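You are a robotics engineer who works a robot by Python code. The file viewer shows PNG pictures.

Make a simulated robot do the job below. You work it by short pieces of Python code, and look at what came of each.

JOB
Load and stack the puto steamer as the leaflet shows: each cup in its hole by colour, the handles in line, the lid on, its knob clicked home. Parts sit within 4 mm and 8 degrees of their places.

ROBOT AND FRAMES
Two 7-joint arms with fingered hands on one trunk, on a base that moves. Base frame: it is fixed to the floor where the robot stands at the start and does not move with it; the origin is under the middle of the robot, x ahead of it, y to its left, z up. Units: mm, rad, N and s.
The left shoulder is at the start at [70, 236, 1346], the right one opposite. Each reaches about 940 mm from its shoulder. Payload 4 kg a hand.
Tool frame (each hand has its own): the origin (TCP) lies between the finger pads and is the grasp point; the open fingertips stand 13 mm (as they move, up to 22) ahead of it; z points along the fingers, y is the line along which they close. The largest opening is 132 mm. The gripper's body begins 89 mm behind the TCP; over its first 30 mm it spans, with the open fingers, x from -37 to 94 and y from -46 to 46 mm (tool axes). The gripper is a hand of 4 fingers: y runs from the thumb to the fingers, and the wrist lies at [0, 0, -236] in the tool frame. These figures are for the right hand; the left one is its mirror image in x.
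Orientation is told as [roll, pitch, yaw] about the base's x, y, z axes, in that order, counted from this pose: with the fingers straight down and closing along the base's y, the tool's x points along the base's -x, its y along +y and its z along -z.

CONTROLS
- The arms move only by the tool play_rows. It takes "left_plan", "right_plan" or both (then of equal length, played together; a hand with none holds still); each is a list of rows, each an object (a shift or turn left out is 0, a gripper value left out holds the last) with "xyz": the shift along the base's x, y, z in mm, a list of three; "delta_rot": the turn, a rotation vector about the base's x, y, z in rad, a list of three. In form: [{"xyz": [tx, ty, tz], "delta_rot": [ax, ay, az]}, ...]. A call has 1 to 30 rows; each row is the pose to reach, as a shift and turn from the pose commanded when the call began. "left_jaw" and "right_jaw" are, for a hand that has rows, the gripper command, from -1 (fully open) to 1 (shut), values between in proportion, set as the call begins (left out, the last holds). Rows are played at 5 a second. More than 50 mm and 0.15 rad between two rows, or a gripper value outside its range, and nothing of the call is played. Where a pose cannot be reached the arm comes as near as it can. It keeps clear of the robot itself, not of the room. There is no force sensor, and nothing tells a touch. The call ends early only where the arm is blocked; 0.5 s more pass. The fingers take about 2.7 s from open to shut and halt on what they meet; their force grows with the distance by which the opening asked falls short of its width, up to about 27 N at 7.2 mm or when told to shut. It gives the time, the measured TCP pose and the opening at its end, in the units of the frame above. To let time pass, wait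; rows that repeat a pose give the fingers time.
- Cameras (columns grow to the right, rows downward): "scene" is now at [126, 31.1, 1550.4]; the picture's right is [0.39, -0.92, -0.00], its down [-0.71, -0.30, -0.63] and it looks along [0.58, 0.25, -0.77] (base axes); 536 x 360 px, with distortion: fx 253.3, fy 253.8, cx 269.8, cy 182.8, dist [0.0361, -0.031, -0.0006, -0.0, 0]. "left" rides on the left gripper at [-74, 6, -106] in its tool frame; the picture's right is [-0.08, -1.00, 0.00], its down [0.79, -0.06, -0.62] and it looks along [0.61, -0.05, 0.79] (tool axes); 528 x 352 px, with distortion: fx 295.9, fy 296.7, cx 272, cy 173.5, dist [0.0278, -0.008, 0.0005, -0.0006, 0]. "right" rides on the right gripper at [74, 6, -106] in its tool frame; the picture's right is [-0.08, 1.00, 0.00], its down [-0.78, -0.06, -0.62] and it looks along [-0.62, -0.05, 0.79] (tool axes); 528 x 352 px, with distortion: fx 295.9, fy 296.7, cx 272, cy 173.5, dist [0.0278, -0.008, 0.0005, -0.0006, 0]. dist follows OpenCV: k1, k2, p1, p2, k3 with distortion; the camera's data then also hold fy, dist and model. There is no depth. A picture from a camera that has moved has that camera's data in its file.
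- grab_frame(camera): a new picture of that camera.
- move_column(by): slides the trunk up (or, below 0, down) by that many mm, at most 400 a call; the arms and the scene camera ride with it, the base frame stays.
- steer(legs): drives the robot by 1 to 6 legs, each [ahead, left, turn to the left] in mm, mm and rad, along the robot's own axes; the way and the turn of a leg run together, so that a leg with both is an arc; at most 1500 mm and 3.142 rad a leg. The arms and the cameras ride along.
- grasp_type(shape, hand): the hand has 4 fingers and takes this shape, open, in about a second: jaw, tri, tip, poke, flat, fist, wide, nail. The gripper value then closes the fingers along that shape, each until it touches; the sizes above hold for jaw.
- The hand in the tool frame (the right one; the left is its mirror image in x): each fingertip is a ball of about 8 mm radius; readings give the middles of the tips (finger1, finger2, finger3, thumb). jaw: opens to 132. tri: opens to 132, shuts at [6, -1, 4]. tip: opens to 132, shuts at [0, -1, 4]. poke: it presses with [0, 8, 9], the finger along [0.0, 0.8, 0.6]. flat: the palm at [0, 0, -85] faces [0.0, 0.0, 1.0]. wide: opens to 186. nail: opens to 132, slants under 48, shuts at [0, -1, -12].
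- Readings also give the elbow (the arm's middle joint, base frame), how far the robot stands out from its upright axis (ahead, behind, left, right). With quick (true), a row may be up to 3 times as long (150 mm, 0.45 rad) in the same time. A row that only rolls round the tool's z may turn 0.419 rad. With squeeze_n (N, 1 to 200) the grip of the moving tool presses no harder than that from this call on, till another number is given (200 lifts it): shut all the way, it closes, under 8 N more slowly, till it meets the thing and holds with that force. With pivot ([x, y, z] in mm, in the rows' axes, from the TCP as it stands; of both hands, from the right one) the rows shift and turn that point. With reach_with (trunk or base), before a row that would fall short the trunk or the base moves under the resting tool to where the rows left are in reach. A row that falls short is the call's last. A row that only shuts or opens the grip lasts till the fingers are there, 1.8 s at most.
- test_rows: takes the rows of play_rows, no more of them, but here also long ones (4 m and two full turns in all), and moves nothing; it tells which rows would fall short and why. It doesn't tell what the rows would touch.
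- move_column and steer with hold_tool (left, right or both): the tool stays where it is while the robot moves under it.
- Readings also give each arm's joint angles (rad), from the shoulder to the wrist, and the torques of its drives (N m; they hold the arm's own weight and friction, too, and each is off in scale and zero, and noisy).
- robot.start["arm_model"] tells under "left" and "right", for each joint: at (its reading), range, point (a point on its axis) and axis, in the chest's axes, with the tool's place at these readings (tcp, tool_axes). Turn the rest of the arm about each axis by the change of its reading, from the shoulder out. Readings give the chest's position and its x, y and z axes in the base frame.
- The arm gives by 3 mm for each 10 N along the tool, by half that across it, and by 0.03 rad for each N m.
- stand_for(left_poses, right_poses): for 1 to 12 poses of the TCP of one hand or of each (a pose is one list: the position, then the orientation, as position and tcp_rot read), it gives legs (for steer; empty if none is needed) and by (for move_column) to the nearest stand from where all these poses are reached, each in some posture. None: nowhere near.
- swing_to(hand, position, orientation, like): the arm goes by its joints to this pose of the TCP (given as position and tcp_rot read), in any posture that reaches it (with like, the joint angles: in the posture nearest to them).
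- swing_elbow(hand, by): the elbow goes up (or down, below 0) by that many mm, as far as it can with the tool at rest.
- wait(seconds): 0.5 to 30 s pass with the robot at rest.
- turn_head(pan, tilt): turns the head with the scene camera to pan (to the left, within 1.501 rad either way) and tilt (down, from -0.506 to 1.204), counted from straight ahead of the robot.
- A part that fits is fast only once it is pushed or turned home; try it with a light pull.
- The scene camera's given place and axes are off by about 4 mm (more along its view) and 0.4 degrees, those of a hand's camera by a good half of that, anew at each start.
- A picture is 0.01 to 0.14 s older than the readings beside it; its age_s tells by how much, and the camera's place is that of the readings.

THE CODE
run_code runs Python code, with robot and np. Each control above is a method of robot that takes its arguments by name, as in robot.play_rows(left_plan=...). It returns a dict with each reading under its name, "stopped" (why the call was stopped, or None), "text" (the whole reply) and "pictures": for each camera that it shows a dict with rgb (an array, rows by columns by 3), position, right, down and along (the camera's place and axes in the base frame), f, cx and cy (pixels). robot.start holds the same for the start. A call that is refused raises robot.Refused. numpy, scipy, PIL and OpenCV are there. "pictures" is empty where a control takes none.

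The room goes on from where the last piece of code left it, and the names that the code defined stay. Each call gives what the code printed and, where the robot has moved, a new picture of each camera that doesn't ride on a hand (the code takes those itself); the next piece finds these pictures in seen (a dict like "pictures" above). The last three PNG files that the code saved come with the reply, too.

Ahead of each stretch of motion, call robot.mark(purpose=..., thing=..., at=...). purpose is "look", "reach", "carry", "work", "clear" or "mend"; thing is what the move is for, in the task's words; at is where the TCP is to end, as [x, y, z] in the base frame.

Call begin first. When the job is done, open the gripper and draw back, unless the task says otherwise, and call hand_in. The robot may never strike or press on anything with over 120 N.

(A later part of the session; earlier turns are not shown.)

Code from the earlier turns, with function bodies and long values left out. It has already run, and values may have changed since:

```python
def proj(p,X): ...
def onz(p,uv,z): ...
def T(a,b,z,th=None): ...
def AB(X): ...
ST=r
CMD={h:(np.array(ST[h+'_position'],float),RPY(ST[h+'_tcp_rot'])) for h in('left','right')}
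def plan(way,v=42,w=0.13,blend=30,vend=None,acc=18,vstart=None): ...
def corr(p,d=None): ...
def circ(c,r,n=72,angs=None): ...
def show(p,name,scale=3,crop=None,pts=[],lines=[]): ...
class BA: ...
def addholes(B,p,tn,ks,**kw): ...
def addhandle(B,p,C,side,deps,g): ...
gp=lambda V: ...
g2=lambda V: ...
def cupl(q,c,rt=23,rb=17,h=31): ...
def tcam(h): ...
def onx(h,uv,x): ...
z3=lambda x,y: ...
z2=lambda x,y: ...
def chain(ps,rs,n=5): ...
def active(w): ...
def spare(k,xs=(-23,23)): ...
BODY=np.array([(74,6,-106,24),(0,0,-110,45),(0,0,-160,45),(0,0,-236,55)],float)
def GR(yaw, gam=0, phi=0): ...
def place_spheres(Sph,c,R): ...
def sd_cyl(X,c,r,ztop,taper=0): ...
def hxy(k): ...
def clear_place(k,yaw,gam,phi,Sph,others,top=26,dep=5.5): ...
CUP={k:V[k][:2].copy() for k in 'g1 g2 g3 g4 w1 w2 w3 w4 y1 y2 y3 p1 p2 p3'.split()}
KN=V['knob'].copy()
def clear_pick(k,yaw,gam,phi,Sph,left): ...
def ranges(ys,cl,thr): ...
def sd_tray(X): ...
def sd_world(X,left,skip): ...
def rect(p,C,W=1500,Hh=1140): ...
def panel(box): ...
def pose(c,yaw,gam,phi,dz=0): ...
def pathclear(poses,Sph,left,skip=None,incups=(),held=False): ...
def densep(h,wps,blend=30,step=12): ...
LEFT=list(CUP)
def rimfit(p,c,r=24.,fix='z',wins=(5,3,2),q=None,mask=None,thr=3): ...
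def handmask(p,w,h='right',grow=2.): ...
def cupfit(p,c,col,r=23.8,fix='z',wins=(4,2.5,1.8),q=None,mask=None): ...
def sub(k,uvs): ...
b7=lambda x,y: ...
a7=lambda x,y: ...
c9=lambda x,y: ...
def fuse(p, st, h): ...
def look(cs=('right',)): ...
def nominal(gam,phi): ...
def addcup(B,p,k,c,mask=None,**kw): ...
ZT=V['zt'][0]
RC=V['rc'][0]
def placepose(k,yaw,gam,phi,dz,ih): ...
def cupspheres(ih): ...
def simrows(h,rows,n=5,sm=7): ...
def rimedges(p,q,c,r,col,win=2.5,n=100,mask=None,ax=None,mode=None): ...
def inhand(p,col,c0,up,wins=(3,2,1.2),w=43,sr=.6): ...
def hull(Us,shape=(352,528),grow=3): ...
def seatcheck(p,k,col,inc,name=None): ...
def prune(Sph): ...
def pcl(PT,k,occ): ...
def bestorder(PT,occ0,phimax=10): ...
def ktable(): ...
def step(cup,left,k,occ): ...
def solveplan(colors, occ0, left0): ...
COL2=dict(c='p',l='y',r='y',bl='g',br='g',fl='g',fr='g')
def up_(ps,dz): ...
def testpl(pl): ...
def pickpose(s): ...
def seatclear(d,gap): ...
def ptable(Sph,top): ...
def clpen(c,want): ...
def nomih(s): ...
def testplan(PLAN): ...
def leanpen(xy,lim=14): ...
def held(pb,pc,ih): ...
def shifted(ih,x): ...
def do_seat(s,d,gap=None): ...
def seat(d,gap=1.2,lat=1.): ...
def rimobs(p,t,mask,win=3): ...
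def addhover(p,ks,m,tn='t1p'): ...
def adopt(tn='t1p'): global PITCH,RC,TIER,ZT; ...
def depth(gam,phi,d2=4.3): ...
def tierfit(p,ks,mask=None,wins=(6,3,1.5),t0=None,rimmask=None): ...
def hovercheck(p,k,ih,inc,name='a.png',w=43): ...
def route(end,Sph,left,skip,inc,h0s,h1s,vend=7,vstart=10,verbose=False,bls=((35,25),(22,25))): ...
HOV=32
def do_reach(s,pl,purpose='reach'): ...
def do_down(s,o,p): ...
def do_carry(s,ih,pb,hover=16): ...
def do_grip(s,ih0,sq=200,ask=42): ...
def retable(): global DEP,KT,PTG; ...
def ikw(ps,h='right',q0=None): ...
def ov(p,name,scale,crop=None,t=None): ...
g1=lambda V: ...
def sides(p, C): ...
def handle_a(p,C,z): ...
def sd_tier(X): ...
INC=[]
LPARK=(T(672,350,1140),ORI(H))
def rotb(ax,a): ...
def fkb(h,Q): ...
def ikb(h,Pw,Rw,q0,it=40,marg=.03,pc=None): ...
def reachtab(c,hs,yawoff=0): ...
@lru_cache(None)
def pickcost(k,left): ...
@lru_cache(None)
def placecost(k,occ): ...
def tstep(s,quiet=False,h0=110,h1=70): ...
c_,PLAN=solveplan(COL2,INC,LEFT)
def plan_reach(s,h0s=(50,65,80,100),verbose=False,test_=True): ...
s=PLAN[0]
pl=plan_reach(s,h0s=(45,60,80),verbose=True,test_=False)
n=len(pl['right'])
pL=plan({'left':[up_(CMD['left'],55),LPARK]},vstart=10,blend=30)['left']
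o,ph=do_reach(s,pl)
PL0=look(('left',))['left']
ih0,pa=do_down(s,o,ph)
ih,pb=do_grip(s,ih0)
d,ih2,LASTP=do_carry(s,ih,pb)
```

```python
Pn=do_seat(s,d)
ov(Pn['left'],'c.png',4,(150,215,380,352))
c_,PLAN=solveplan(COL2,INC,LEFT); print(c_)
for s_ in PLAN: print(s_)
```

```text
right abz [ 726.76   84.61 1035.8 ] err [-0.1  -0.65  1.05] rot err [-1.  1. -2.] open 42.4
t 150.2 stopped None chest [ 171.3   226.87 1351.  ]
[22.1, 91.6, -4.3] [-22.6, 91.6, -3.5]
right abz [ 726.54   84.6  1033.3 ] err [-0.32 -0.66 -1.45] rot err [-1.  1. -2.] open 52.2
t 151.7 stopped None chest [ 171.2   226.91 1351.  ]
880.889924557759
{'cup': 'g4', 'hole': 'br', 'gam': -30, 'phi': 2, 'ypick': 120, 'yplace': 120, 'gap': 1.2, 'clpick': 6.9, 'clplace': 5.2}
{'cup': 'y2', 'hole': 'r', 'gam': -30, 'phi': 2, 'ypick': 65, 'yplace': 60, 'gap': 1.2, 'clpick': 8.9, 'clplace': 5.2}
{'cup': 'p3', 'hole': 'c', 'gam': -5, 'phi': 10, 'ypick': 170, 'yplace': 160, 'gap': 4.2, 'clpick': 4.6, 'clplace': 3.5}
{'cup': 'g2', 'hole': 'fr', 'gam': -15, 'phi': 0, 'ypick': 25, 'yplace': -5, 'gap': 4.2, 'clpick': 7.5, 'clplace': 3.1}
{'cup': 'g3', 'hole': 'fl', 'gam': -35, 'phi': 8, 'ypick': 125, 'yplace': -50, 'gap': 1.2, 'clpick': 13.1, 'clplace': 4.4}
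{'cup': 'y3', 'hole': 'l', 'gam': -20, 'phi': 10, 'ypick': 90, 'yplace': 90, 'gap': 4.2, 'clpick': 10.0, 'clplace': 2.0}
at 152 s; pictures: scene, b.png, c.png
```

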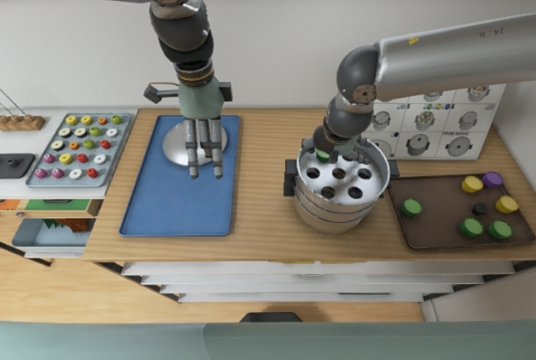

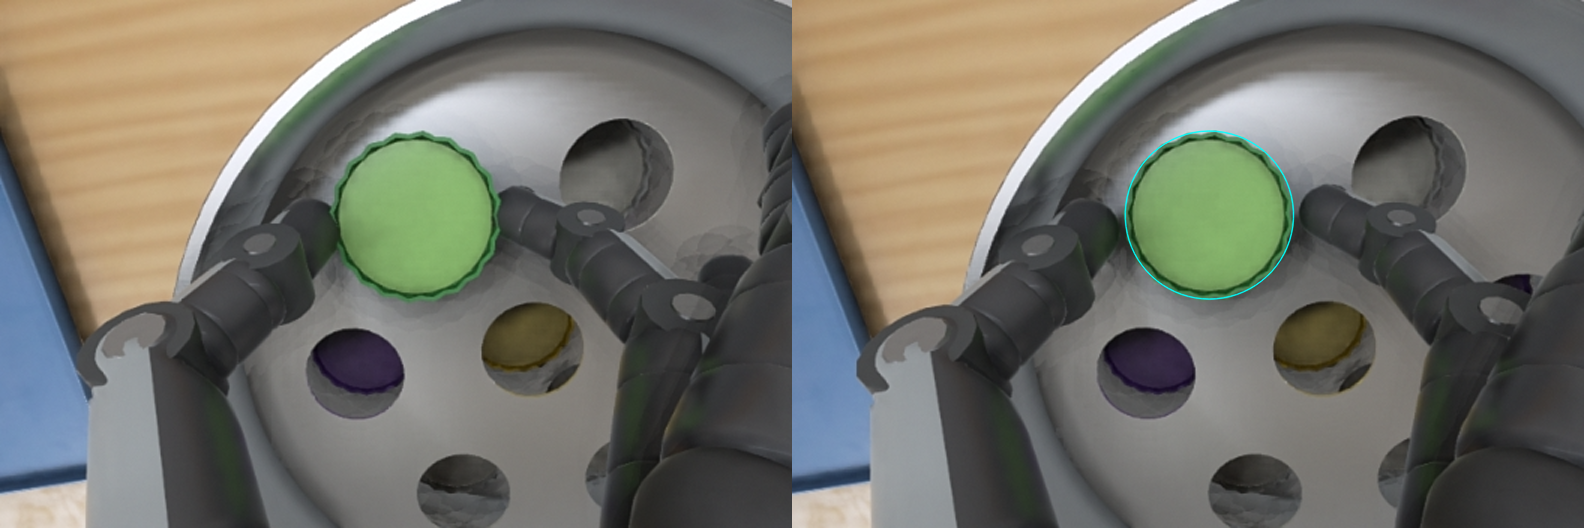

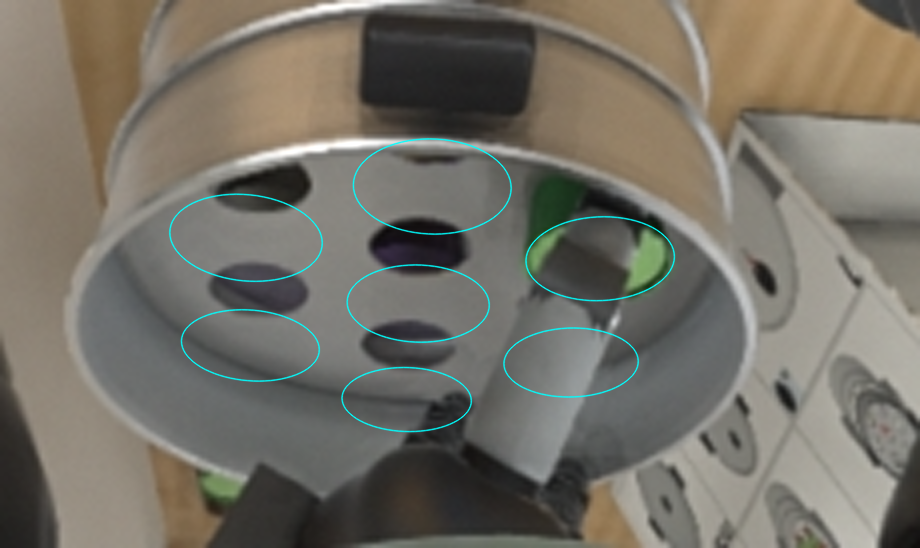

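```python
s=PLAN[0]; pl=plan_reach(s); o,ph=do_reach(s,pl)
```

```text
clear on the way down 6.6
route 20 rows (100, 70, (35, 25)) clear start 1.9 end 8.0
right abz [ 568.35 -398.38  927.9 ] err [ 0.58  0.51 -1.41] rot err [ 1. -0.  2.] open 56.6
t 156.6 stopped None chest [ 169.99  223.95 1352.4 ]
cup seen - expected [-0.56  0.51] free z -0.1 n 100 0.58
at 157 s; pictures: scene, a.png
```

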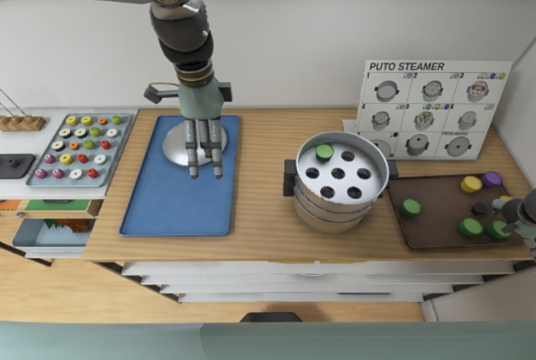

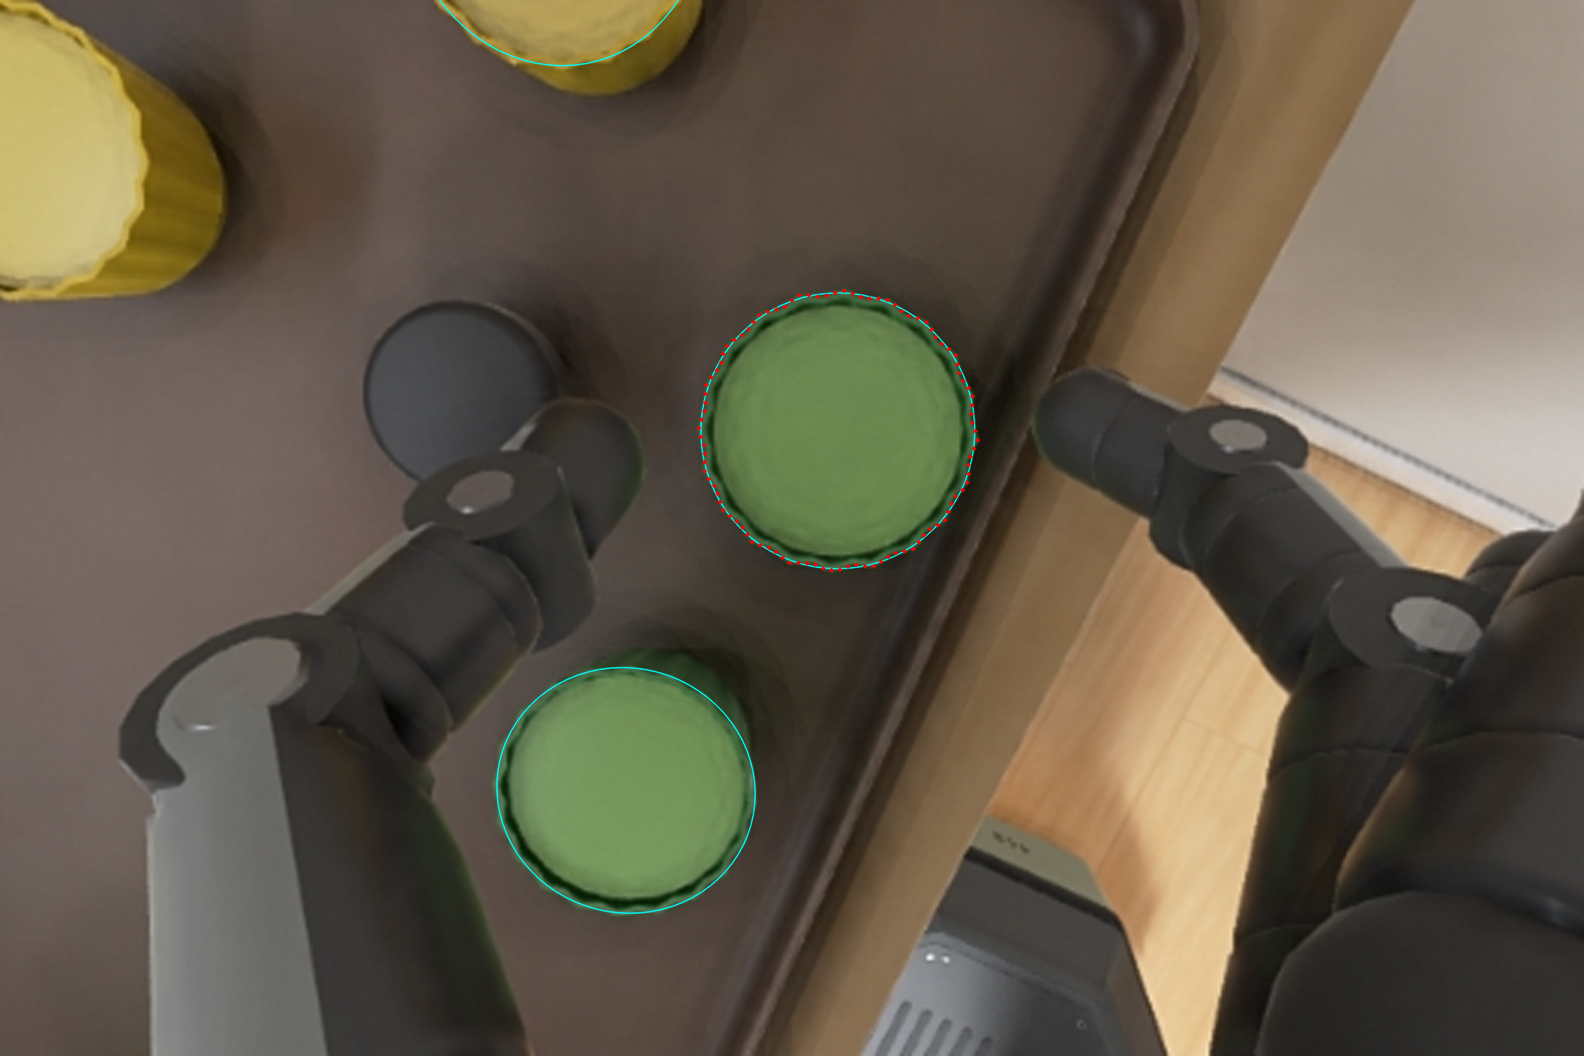

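```python
q=corr(ph); X=onz(q,np.array([[364/3,395/3],[462/3,302/3],[561/3,385/3],[462/3,395/3]]),889); print([AB(x).round(1) for x in X],KN)
kc=AB(X[3]); assert np.linalg.norm(kc[:2]-KN[:2])<3
KPICS=[ph]
ih0,pa=do_down(s,o,ph); KPICS.append(pa); ih,pb=do_grip(s,ih0)
d,ih2,LASTP=do_carry(s,ih,pb)
```

```text
[array([ 649.9, -368.9,  889. ]), array([ 639.7, -392.1,  889. ]), array([ 617.8, -386.1,  889. ]), array([ 633.6, -376.6,  889. ])] [ 633.31 -375.73  887.32]
right abz [ 568.53 -398.23  897.1 ] err [ 1.47  0.53 -0.4 ] rot err [ 1. -0.  2.] open 56.6
t 157.9 stopped None chest [ 170.08  223.91 1352.4 ]
cup vs pinch: across -0.7 along 0.9 up -0.9 n 160 [-0.03  0.15]
right abz [ 567.85 -398.04  896.9 ] err [ 0.79  0.73 -0.6 ] rot err [3. 1. 3.] open 42.5
t 159.2 stopped None chest [ 170.08  223.91 1352.4 ]
gripped [2.37 0.15 0.53] vs nominal [0.2  0.22 0.1 ] tilt [-0.06 -0.42] spare [22.4, 94.3, -6.3] [-22.8, 96.5, -7.2]
route 21 rows (100, 85, (45, 28)) clear start 0.2 end 7.9
right abz [ 728.9    21.45 1050.1 ] err [1.74 0.94 1.2 ] rot err [-2.  2. -1.] open 43.0
t 164.2 stopped None chest [ 171.73  228.1  1351.7 ]
image shift px [-0.02 -0.68  0.16 -0.17  0.07 -0.05] match 0.93
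spare [22.8, 92.1, -3.2] [-22.7, 91.9, -4.0]
tier seen dt [ 1.28 -0.2   0.45 -0.25] res 0.18 {'c': 72, 'l': 54, 'r': 38, 'fl': 34, 'rim': 97} | hole-foot [-0.74 -0.97 -8.77] tilt [ 0.31 -0.1 ]
clear at seat (grip, open, spare 78..102) [9.2, 6.6, 1.7, 4.4, 5.9, 4.4, 5.2]
at 164 s; pictures: scene, a.png
```

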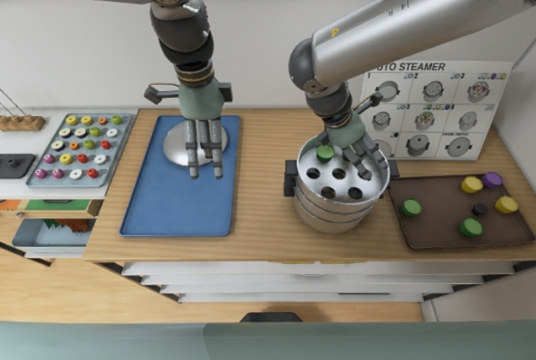

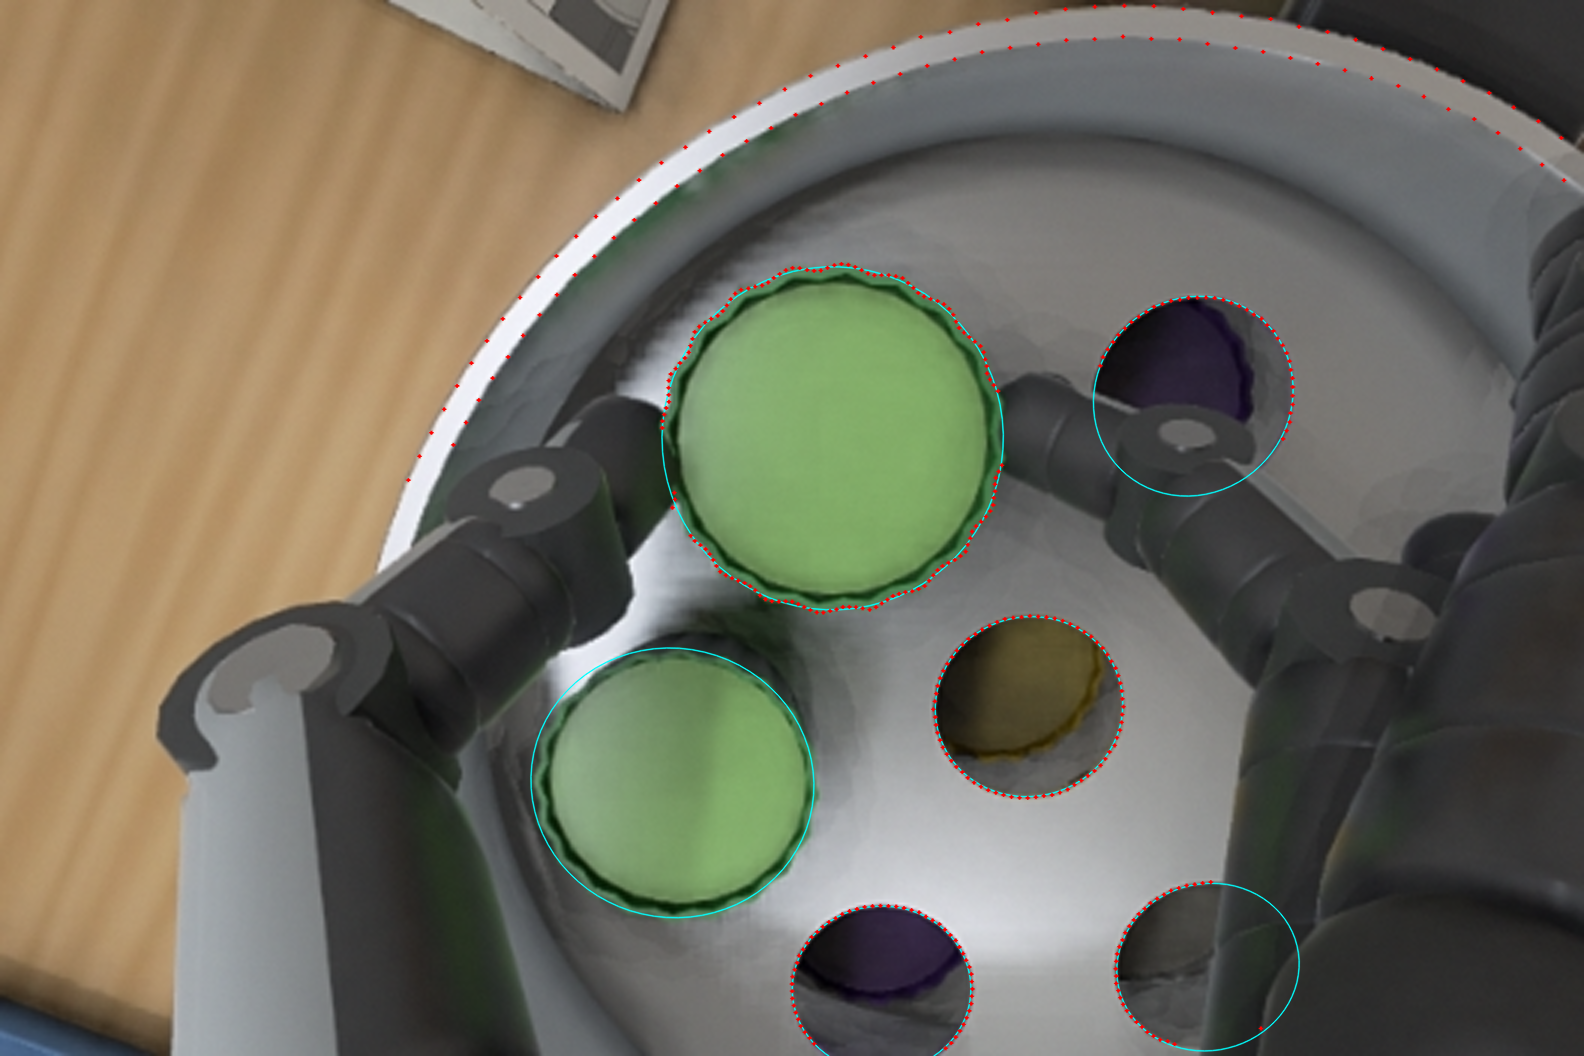

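```python
Pn=do_seat(s,d)
ov(Pn['left'],'c.png',4,(150,215,380,352))
c_,PLAN=solveplan(COL2,INC,LEFT); print(c_)
for s_ in PLAN: print(s_)
```

```text
right abz [ 728.49   20.54 1033.  ] err [ 0.62  0.33 -0.34] rot err [-2.  4. -3.] open 43.4
t 166.1 stopped None chest [ 171.96  228.11 1351.7 ]
[22.8, 92.1, -3.2] [-22.7, 91.9, -4.0]
right abz [ 728.78   19.97 1033.3 ] err [ 0.91 -0.23 -0.04] rot err [-2.  4. -3.] open 52.4
t 167.6 stopped None chest [ 171.91  228.24 1351.7 ]
831.389924557759
{'cup': 'y2', 'hole': 'r', 'gam': -30, 'phi': 2, 'ypick': 65, 'yplace': 60, 'gap': 1.2, 'clpick': 8.9, 'clplace': 5.2}
{'cup': 'p3', 'hole': 'c', 'gam': -5, 'phi': 10, 'ypick': 170, 'yplace': 160, 'gap': 4.2, 'clpick': 4.6, 'clplace': 3.5}
{'cup': 'g2', 'hole': 'fr', 'gam': -15, 'phi': 0, 'ypick': 25, 'yplace': -5, 'gap': 4.2, 'clpick': 7.5, 'clplace': 3.1}
{'cup': 'g3', 'hole': 'fl', 'gam': -35, 'phi': 8, 'ypick': 125, 'yplace': -50, 'gap': 1.2, 'clpick': 13.1, 'clplace': 4.4}
{'cup': 'y3', 'hole': 'l', 'gam': -20, 'phi': 10, 'ypick': 90, 'yplace': 90, 'gap': 4.2, 'clpick': 10.0, 'clplace': 2.0}
at 168 s; pictures: scene, b.png, c.png
```

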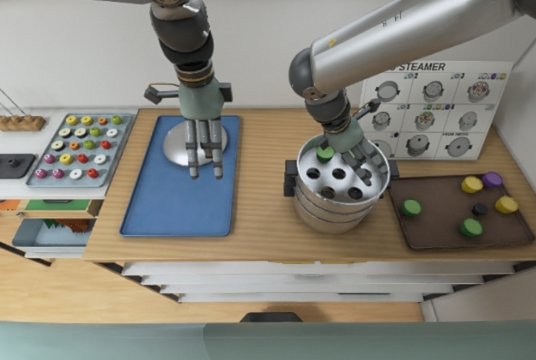

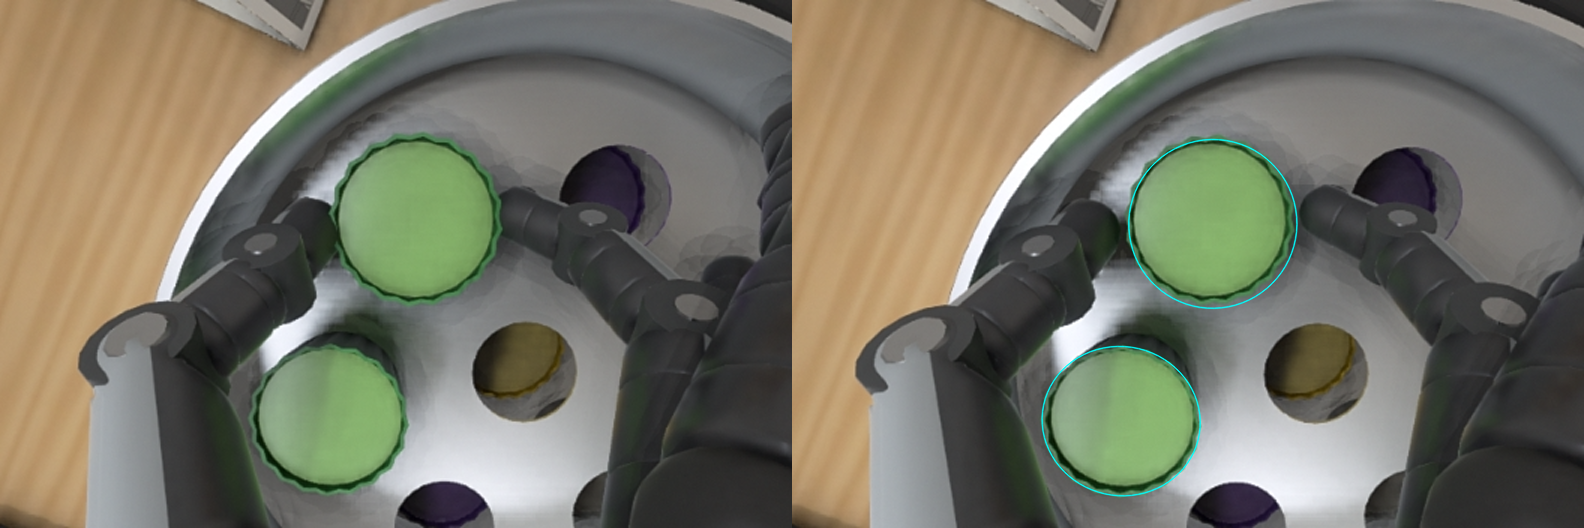

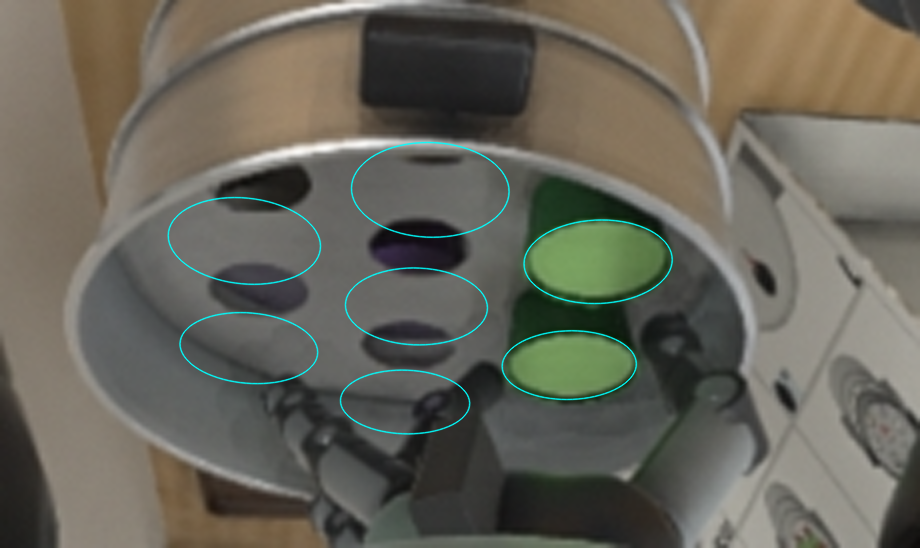

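```python
s=PLAN[0]; pl=plan_reach(s); o,ph=do_reach(s,pl); KPICS.append(ph)
```

```text
clear on the way down 8.6
route 16 rows (80, 20, (35, 25)) clear start 3.0 end 8.0
right abz [ 716.   -383.38  928.8 ] err [ 0.73 -2.09 -0.51] rot err [ 3. -1. -3.] open 57.0
t 171.8 stopped None chest [ 172.81  226.09 1352.  ]
cup seen - expected [ 0.03 -0.24] free z -0.6 n 100 0.55
at 172 s; pictures: scene, a.png
```

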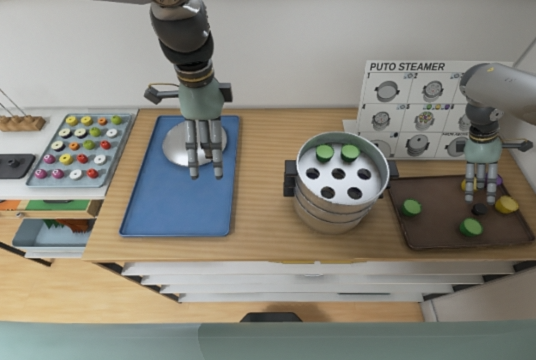

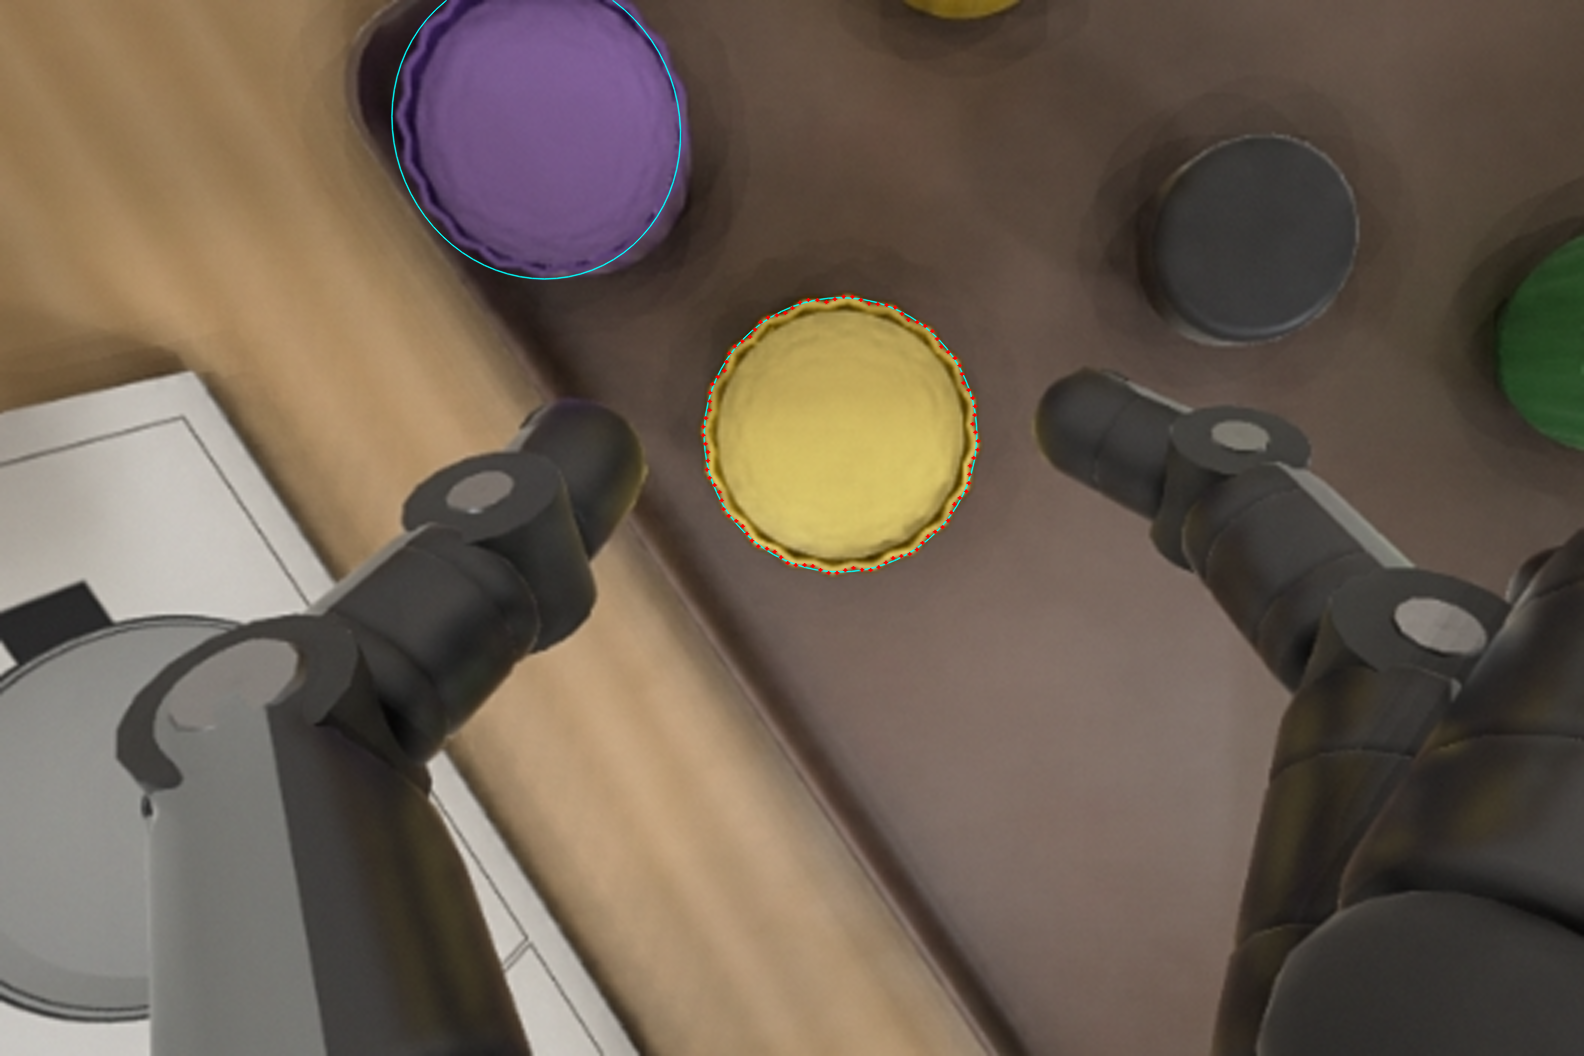

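```python
op=cupfit(ph,T(*CUP['p3'],ZT),'p',r=RC,fix='zr',wins=(5,3,2,1.5),mask=handmask(ph,57,grow=0)); print(AB(op[0]),CUP['p3'],len(op[2]),op[3].std())
show(ph,'b.png',4,(100,0,260,110),pts=[op[2]],lines=[proj(corr(ph),circ(op[0],RC))])
ih0,pa=do_down(s,o,ph); KPICS.append(pa); ih,pb=do_grip(s,ih0)
d,ih2,LASTP=do_carry(s,ih,pb)
```

```text
[ 731.53 -453.02  898.32] [ 732.87 -453.3 ] 72 0.6965930252504798
right abz [ 715.83 -381.55  897.2 ] err [ 0.93 -0.51 -0.1 ] rot err [ 3. -1. -2.] open 57.0
t 173.1 stopped None chest [ 171.78  226.98 1353.8 ]
cup vs pinch: across -0.2 along 0.3 up -0.0 n 160 [0.   0.09]
right abz [ 715.83 -381.55  897.1 ] err [ 0.93 -0.51 -0.2 ] rot err [ 3. -1. -2.] open 42.6
t 174.6 stopped None chest [ 171.78  226.98 1353.8 ]
gripped [2.22 0.17 0.19] vs nominal [ 0.05  0.24 -0.24] tilt [-0.27  0.09] spare [22.9, 93.4, -3.5] [-23.5, 86.7, -0.2]
route 19 rows (70, 85, (45, 28)) clear start 0.2 end 7.9
right abz [ 671.53  -12.84 1047.  ] err [-0.21 -1.22 -1.68] rot err [1. 2. 1.] open 42.1
t 179.6 stopped None chest [ 173.33  226.51 1353.4 ]
image shift px [-0.05  0.75  0.05  0.16 -0.14 -0.1 ] match 0.94
spare [22.6, 90.3, -2.7] [-23.1, 91.0, -3.6]
tier seen dt [ 0.32  0.19 -0.16 -0.14] res 0.19 {'c': 72, 'l': 30, 'fr': 36, 'rim': 90} | hole-foot [-0.13  0.58 -7.08] tilt [0.43 0.04]
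clear at seat (grip, open, spare 78..102) [9.5, 6.7, 3.1, 5.9, 7.2, 6.0, 7.0]
at 180 s; pictures: scene, b.png, a.png
```

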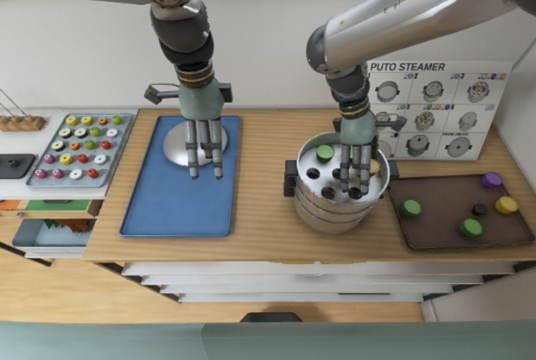

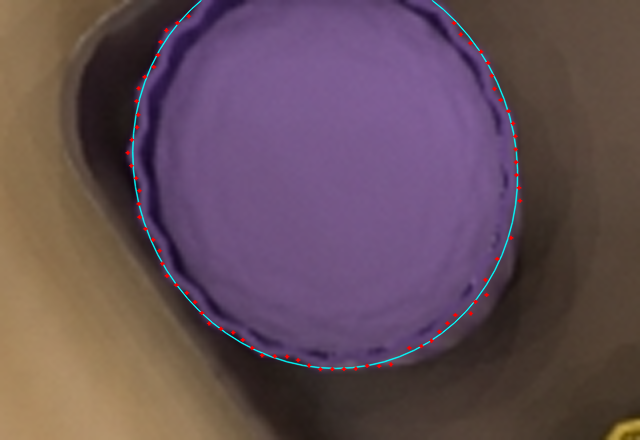

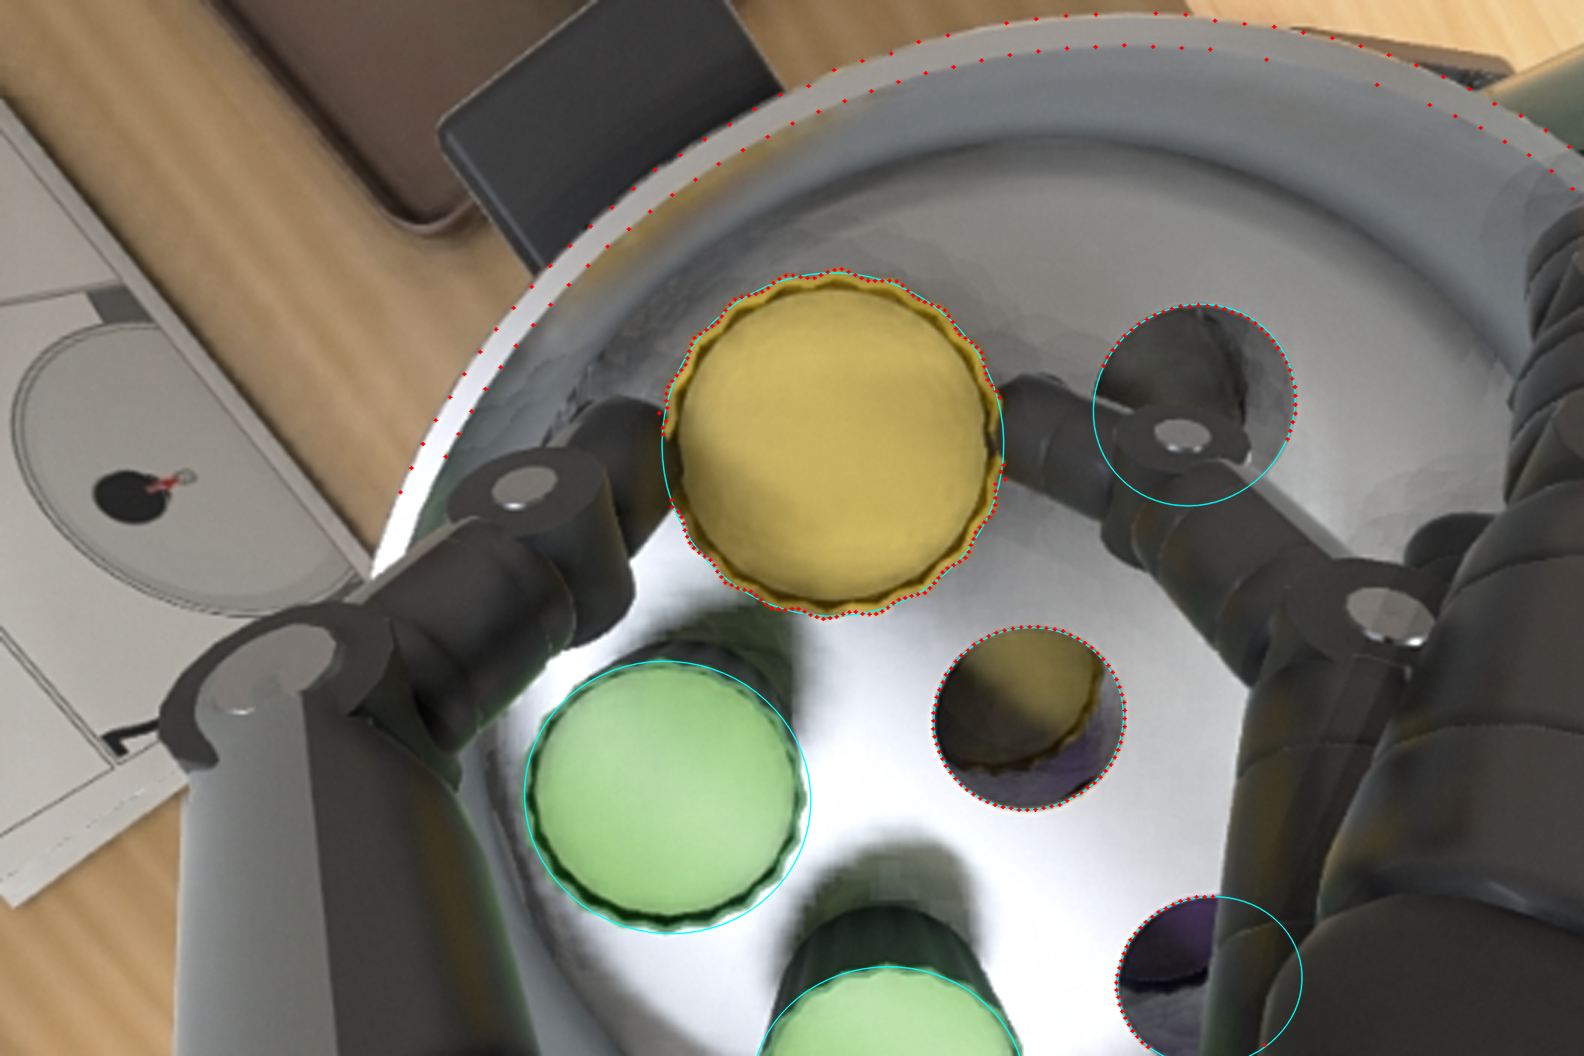

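```python
Pn=do_seat(s,d)
ov(Pn['left'],'c.png',4,(150,215,380,352))
CUP['p3']=AB(op[0])[:2]; retable()
c_,PLAN=solveplan(COL2,INC,LEFT); print(c_)
for s_ in PLAN: print(s_)
```

```text
right abz [ 672.19  -11.6  1031.4 ] err [ 0.45 -0.06 -1.5 ] rot err [ 1.  2. -0.] open 42.8
t 180.7 stopped None chest [ 173.33  226.51 1353.4 ]
[22.6, 87.6, -2.0] [-22.9, 87.0, -1.1]
right abz [ 672.4   -11.37 1031.5 ] err [ 0.66  0.17 -1.4 ] rot err [ 1.  2. -0.] open 52.9
t 182.2 stopped None chest [ 173.32  226.73 1353.4 ]
750.7461273619581
{'cup': 'p3', 'hole': 'c', 'gam': -5, 'phi': 10, 'ypick': 170, 'yplace': 160, 'gap': 4.2, 'clpick': 5.7, 'clplace': 3.5}
{'cup': 'g2', 'hole': 'fr', 'gam': -15, 'phi': 0, 'ypick': 25, 'yplace': -5, 'gap': 4.2, 'clpick': 7.5, 'clplace': 3.1}
{'cup': 'g3', 'hole': 'fl', 'gam': -35, 'phi': 8, 'ypick': 125, 'yplace': -50, 'gap': 1.2, 'clpick': 13.1, 'clplace': 4.4}
{'cup': 'y3', 'hole': 'l', 'gam': -20, 'phi': 10, 'ypick': 90, 'yplace': 90, 'gap': 4.2, 'clpick': 10.0, 'clplace': 2.0}
at 182 s; pictures: scene, b.png, c.png
```

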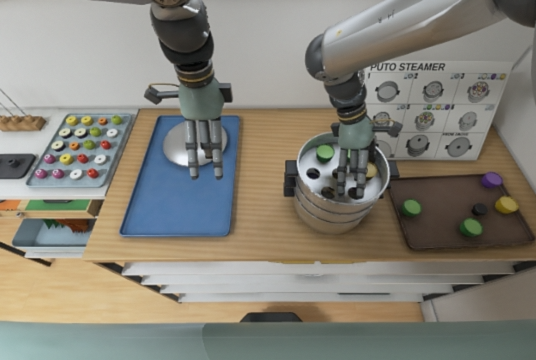

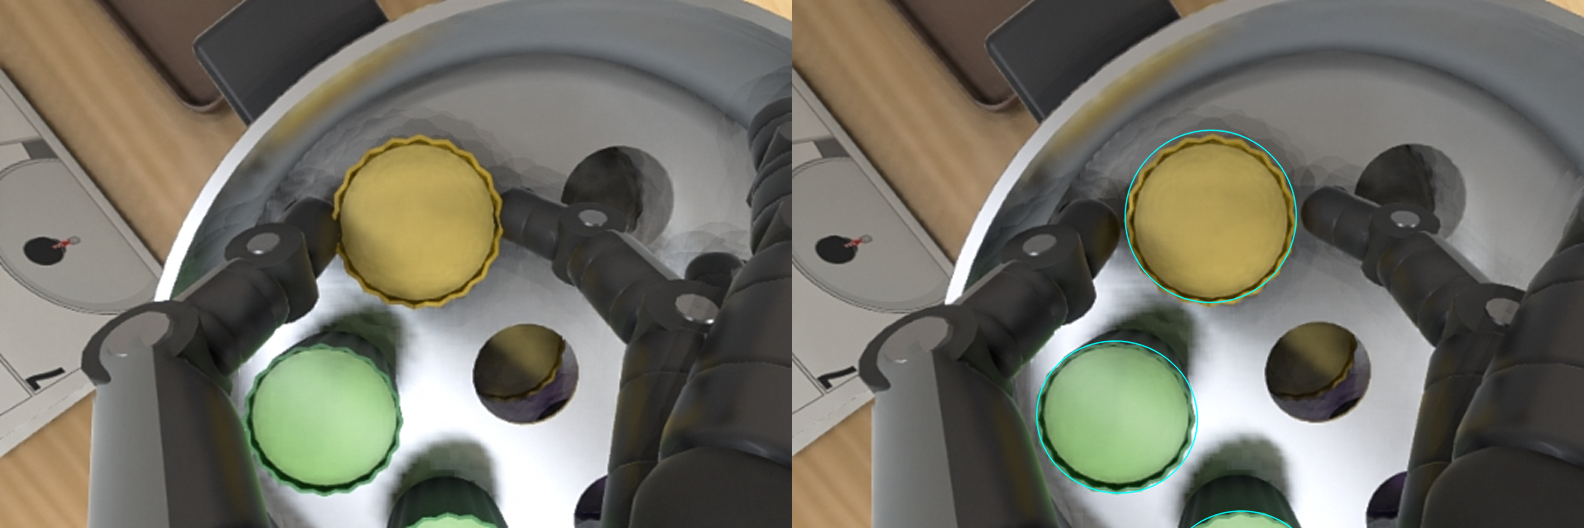

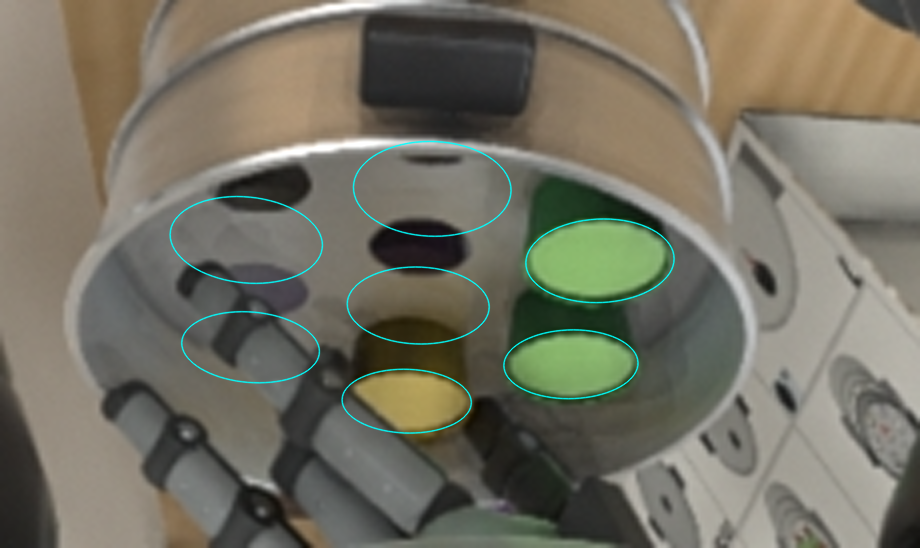

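```python
s=PLAN[0]; pl=plan_reach(s,verbose=True); print(np.array([AB(x[0]) for x in pl['right']]).round())
Q=np.array(ST['right_joint angles'])[None]
for x in pl['right']+[pickpose(s)]:
    Q,e=ikb('right',x[0][None],x[1][None],Q,it=10,marg=.0); print(Q[0].round(2),e.round(1))
```

```text
clear on the way down 5.5
route 20 rows (65, 20, (35, 25)) clear start 3.4 end 8.0
[ 4.  4.  4.  3.  3.  3.  4.  5.  6.  6.  5.  5.  7. 10. 13. 16. 18. 20. 22. 23. 20. 20. 24. 25. 25. 29. 36. 44. 52. 44. 44. 44. 44. 44. 44. 44. 44. 44. 44.
 44. 44. 44. 44. 44. 44. 44. 44. 44. 44. 44. 44. 44. 44. 44. 44. 44. 44. 44. 43. 37. 32. 28. 25. 23. 20. 18. 16. 15. 14. 13. 13. 13.]
[[ 672.  -12. 1042.]
 [ 672.  -12. 1061.]
 [ 673.  -20. 1087.]
 [ 675.  -39. 1088.]
 [ 679.  -69. 1078.]
 [ 683.  -99. 1068.]
 [ 688. -128. 1058.]
 [ 692. -158. 1047.]
 [ 696. -188. 1037.]
 [ 699. -217. 1027.]
 [ 703. -246. 1017.]
 [ 707. -276. 1007.]
 [ 711. -306.  996.]
 [ 715. -336.  986.]
 [ 720. -365.  976.]
 [ 724. -395.  965.]
 [ 727. -424.  956.]
 [ 730. -443.  947.]
 [ 731. -452.  935.]
 [ 731. -452.  926.]]
[ 2.02  0.1  -2.52  1.51 -1.28  0.66  0.08] [0.]
[ 2.06  0.1  -2.52  1.53 -1.3   0.68  0.06] [0.]
[ 2.12  0.11 -2.52  1.54 -1.33  0.71  0.02] [0.]
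[ 2.14  0.14 -2.55  1.58 -1.29  0.67 -0.09] [0.]
[ 2.14  0.21 -2.57  1.61 -1.28  0.58 -0.23] [0.]
[ 2.12  0.29 -2.57  1.63 -1.28  0.48 -0.39] [0.]
[ 2.11  0.38 -2.57  1.64 -1.28  0.39 -0.55] [0.]
[ 2.1   0.46 -2.57  1.65 -1.28  0.3  -0.73] [0.]
[ 2.08  0.55 -2.57  1.64 -1.26  0.22 -0.92] [0.]
[ 2.07  0.63 -2.56  1.62 -1.25  0.16 -1.11] [0.]
[ 2.06  0.7  -2.57  1.58 -1.22  0.11 -1.32] [0.]
[ 2.04  0.78 -2.57  1.54 -1.18  0.07 -1.54] [0.]
[ 2.02  0.84 -2.57  1.47 -1.14  0.06 -1.76] [0.]
[ 1.99  0.88 -2.57  1.4  -1.09  0.08 -1.98] [0.]
[ 1.96  0.91 -2.57  1.3  -1.03  0.12 -2.21] [0.]
[ 1.9   0.93 -2.57  1.18 -0.98  0.19 -2.42] [0.]
[ 1.83  0.92 -2.57  1.03 -0.93  0.29 -2.62] [0.]
[ 1.76  0.9  -2.57  0.9  -0.89  0.39 -2.77] [0.]
[ 1.7   0.87 -2.57  0.82 -0.85  0.44 -2.8 ] [0.]
[ 1.67  0.87 -2.56  0.8  -0.83  0.44 -2.79] [0.]
[ 1.56  0.83 -2.54  0.73 -0.77  0.47 -2.76] [0.]
at 182 s; pictures: scene
```

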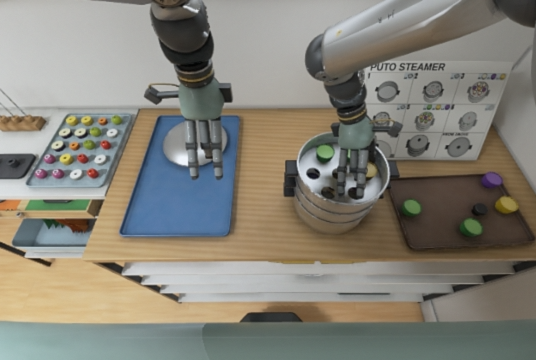

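```python
o,ph=do_reach(s,pl)
```

```text
right abz [ 730.64 -453.11  925.3 ] err [-0.63 -0.67 -0.33] rot err [2. 1. 1.] open 56.7
t 187.3 stopped None chest [ 172.18  223.95 1353.8 ]
cup seen - expected [ 0.44 -1.06] free z 0.3 n 95 0.71
at 187 s; pictures: scene, a.png
```

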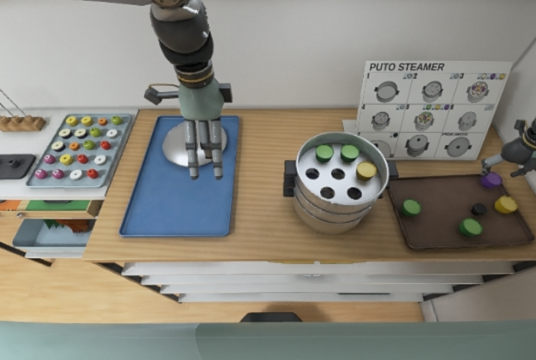

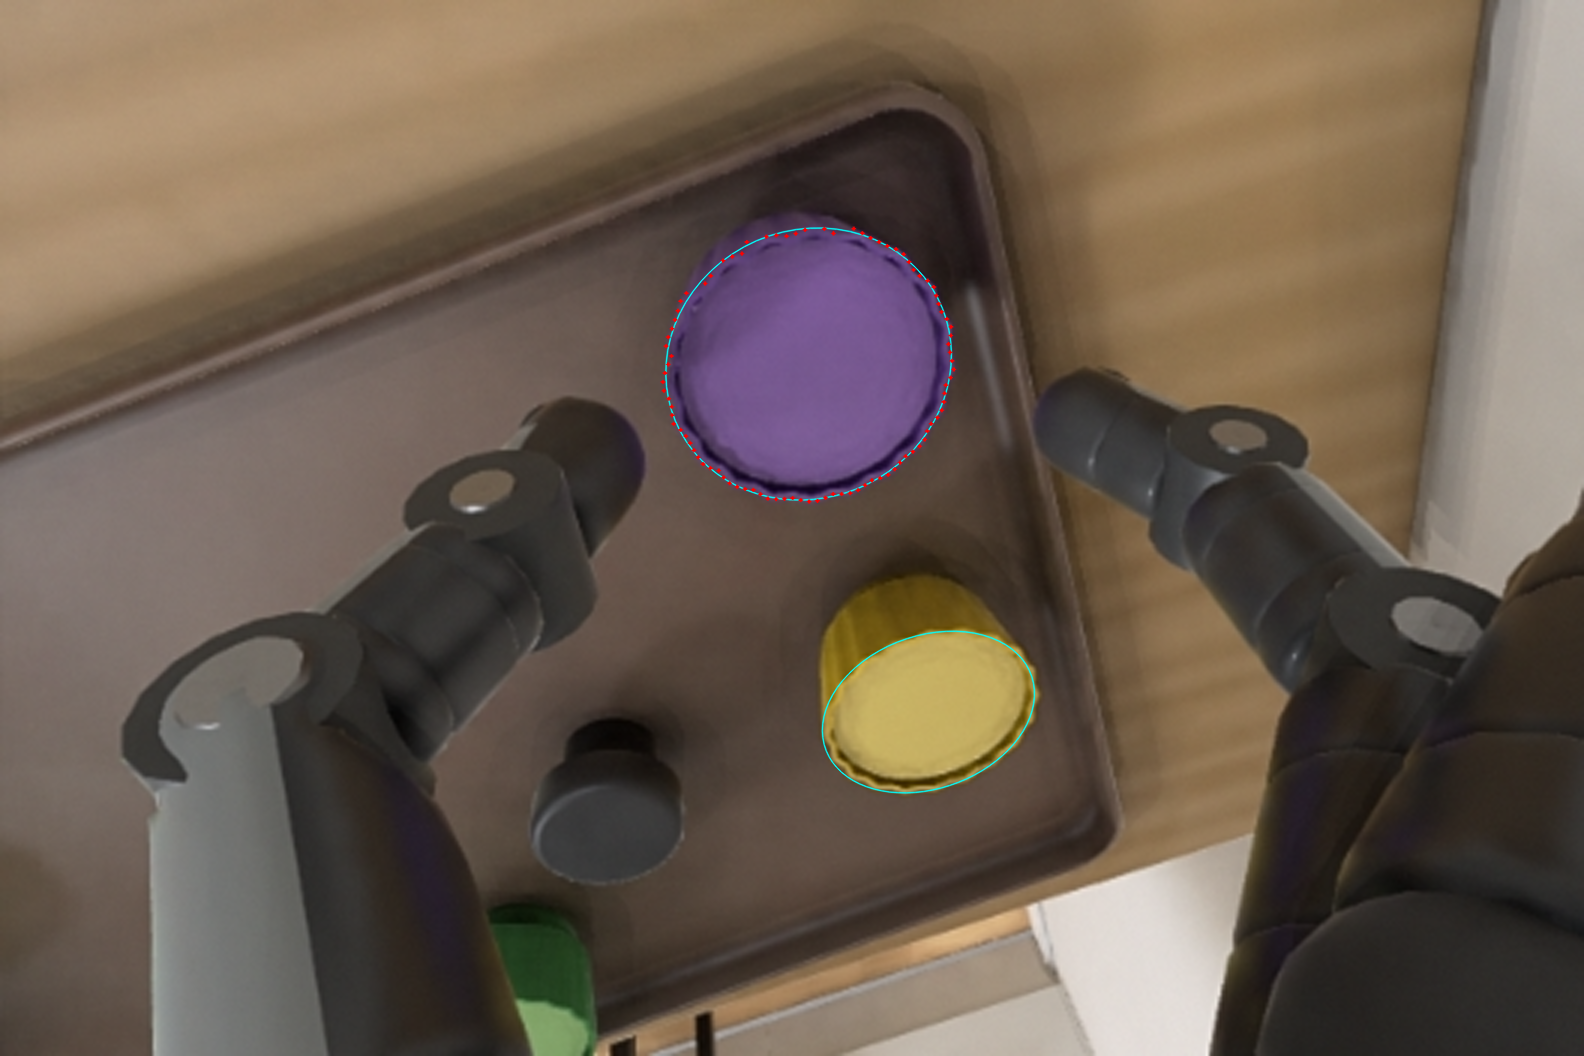

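```python
KPICS.append(ph)
ih0,pa=do_down(s,o,ph); KPICS.append(pa); ih,pb=do_grip(s,ih0)
d,ih2,LASTP=do_carry(s,ih,pb)
```

```text
right abz [ 733.02 -454.17  893.3 ] err [ 1.23 -0.64 -0.36] rot err [2. 1. 1.] open 56.7
t 188.4 stopped None chest [ 172.28  223.91 1353.8 ]
cup vs pinch: across -0.3 along -0.6 up 0.2 n 152 [-0.65 -0.62]
right abz [ 733.02 -454.17  893.5 ] err [ 1.23 -0.64 -0.16] rot err [2. 1. 1.] open 42.5
t 189.7 stopped None chest [ 172.28  223.91 1353.8 ]
gripped [ 1.05  1.08 -5.17] vs nominal [ 0.31 -0.2  -0.98] tilt [-0.7   0.52] spare [23.3, 96.3, -6.7] [-23.3, 93.4, -5.0]
route 22 rows (100, 85, (45, 28)) clear start -0.3 end 7.6
right abz [ 669.94   55.22 1046.3 ] err [-1.55  1.73  2.03] rot err [ 1.  1. -0.] open 41.6
t 194.8 stopped None chest [ 171.52  226.88 1351.7 ]
image shift px [-0.41 -0.91  0.11  0.01  0.11 -0.12] match 0.9
spare [23.6, 90.9, -3.6] [-22.3, 89.0, -2.7]
tier seen dt [ 0.42 -0.32  0.75  0.04] res 0.32 {'c': 18, 'l': 19, 'fl': 48, 'fr': 16, 'rim': 72} | hole-foot [ 0.53 -1.78 -9.1 ] tilt [0.58 1.18]
clear at seat (grip, open, spare 78..102) [3.4, 1.8, 0.8, 4.8, 6.2, 1.9, 2.4]
at 195 s; pictures: scene, a.png
```

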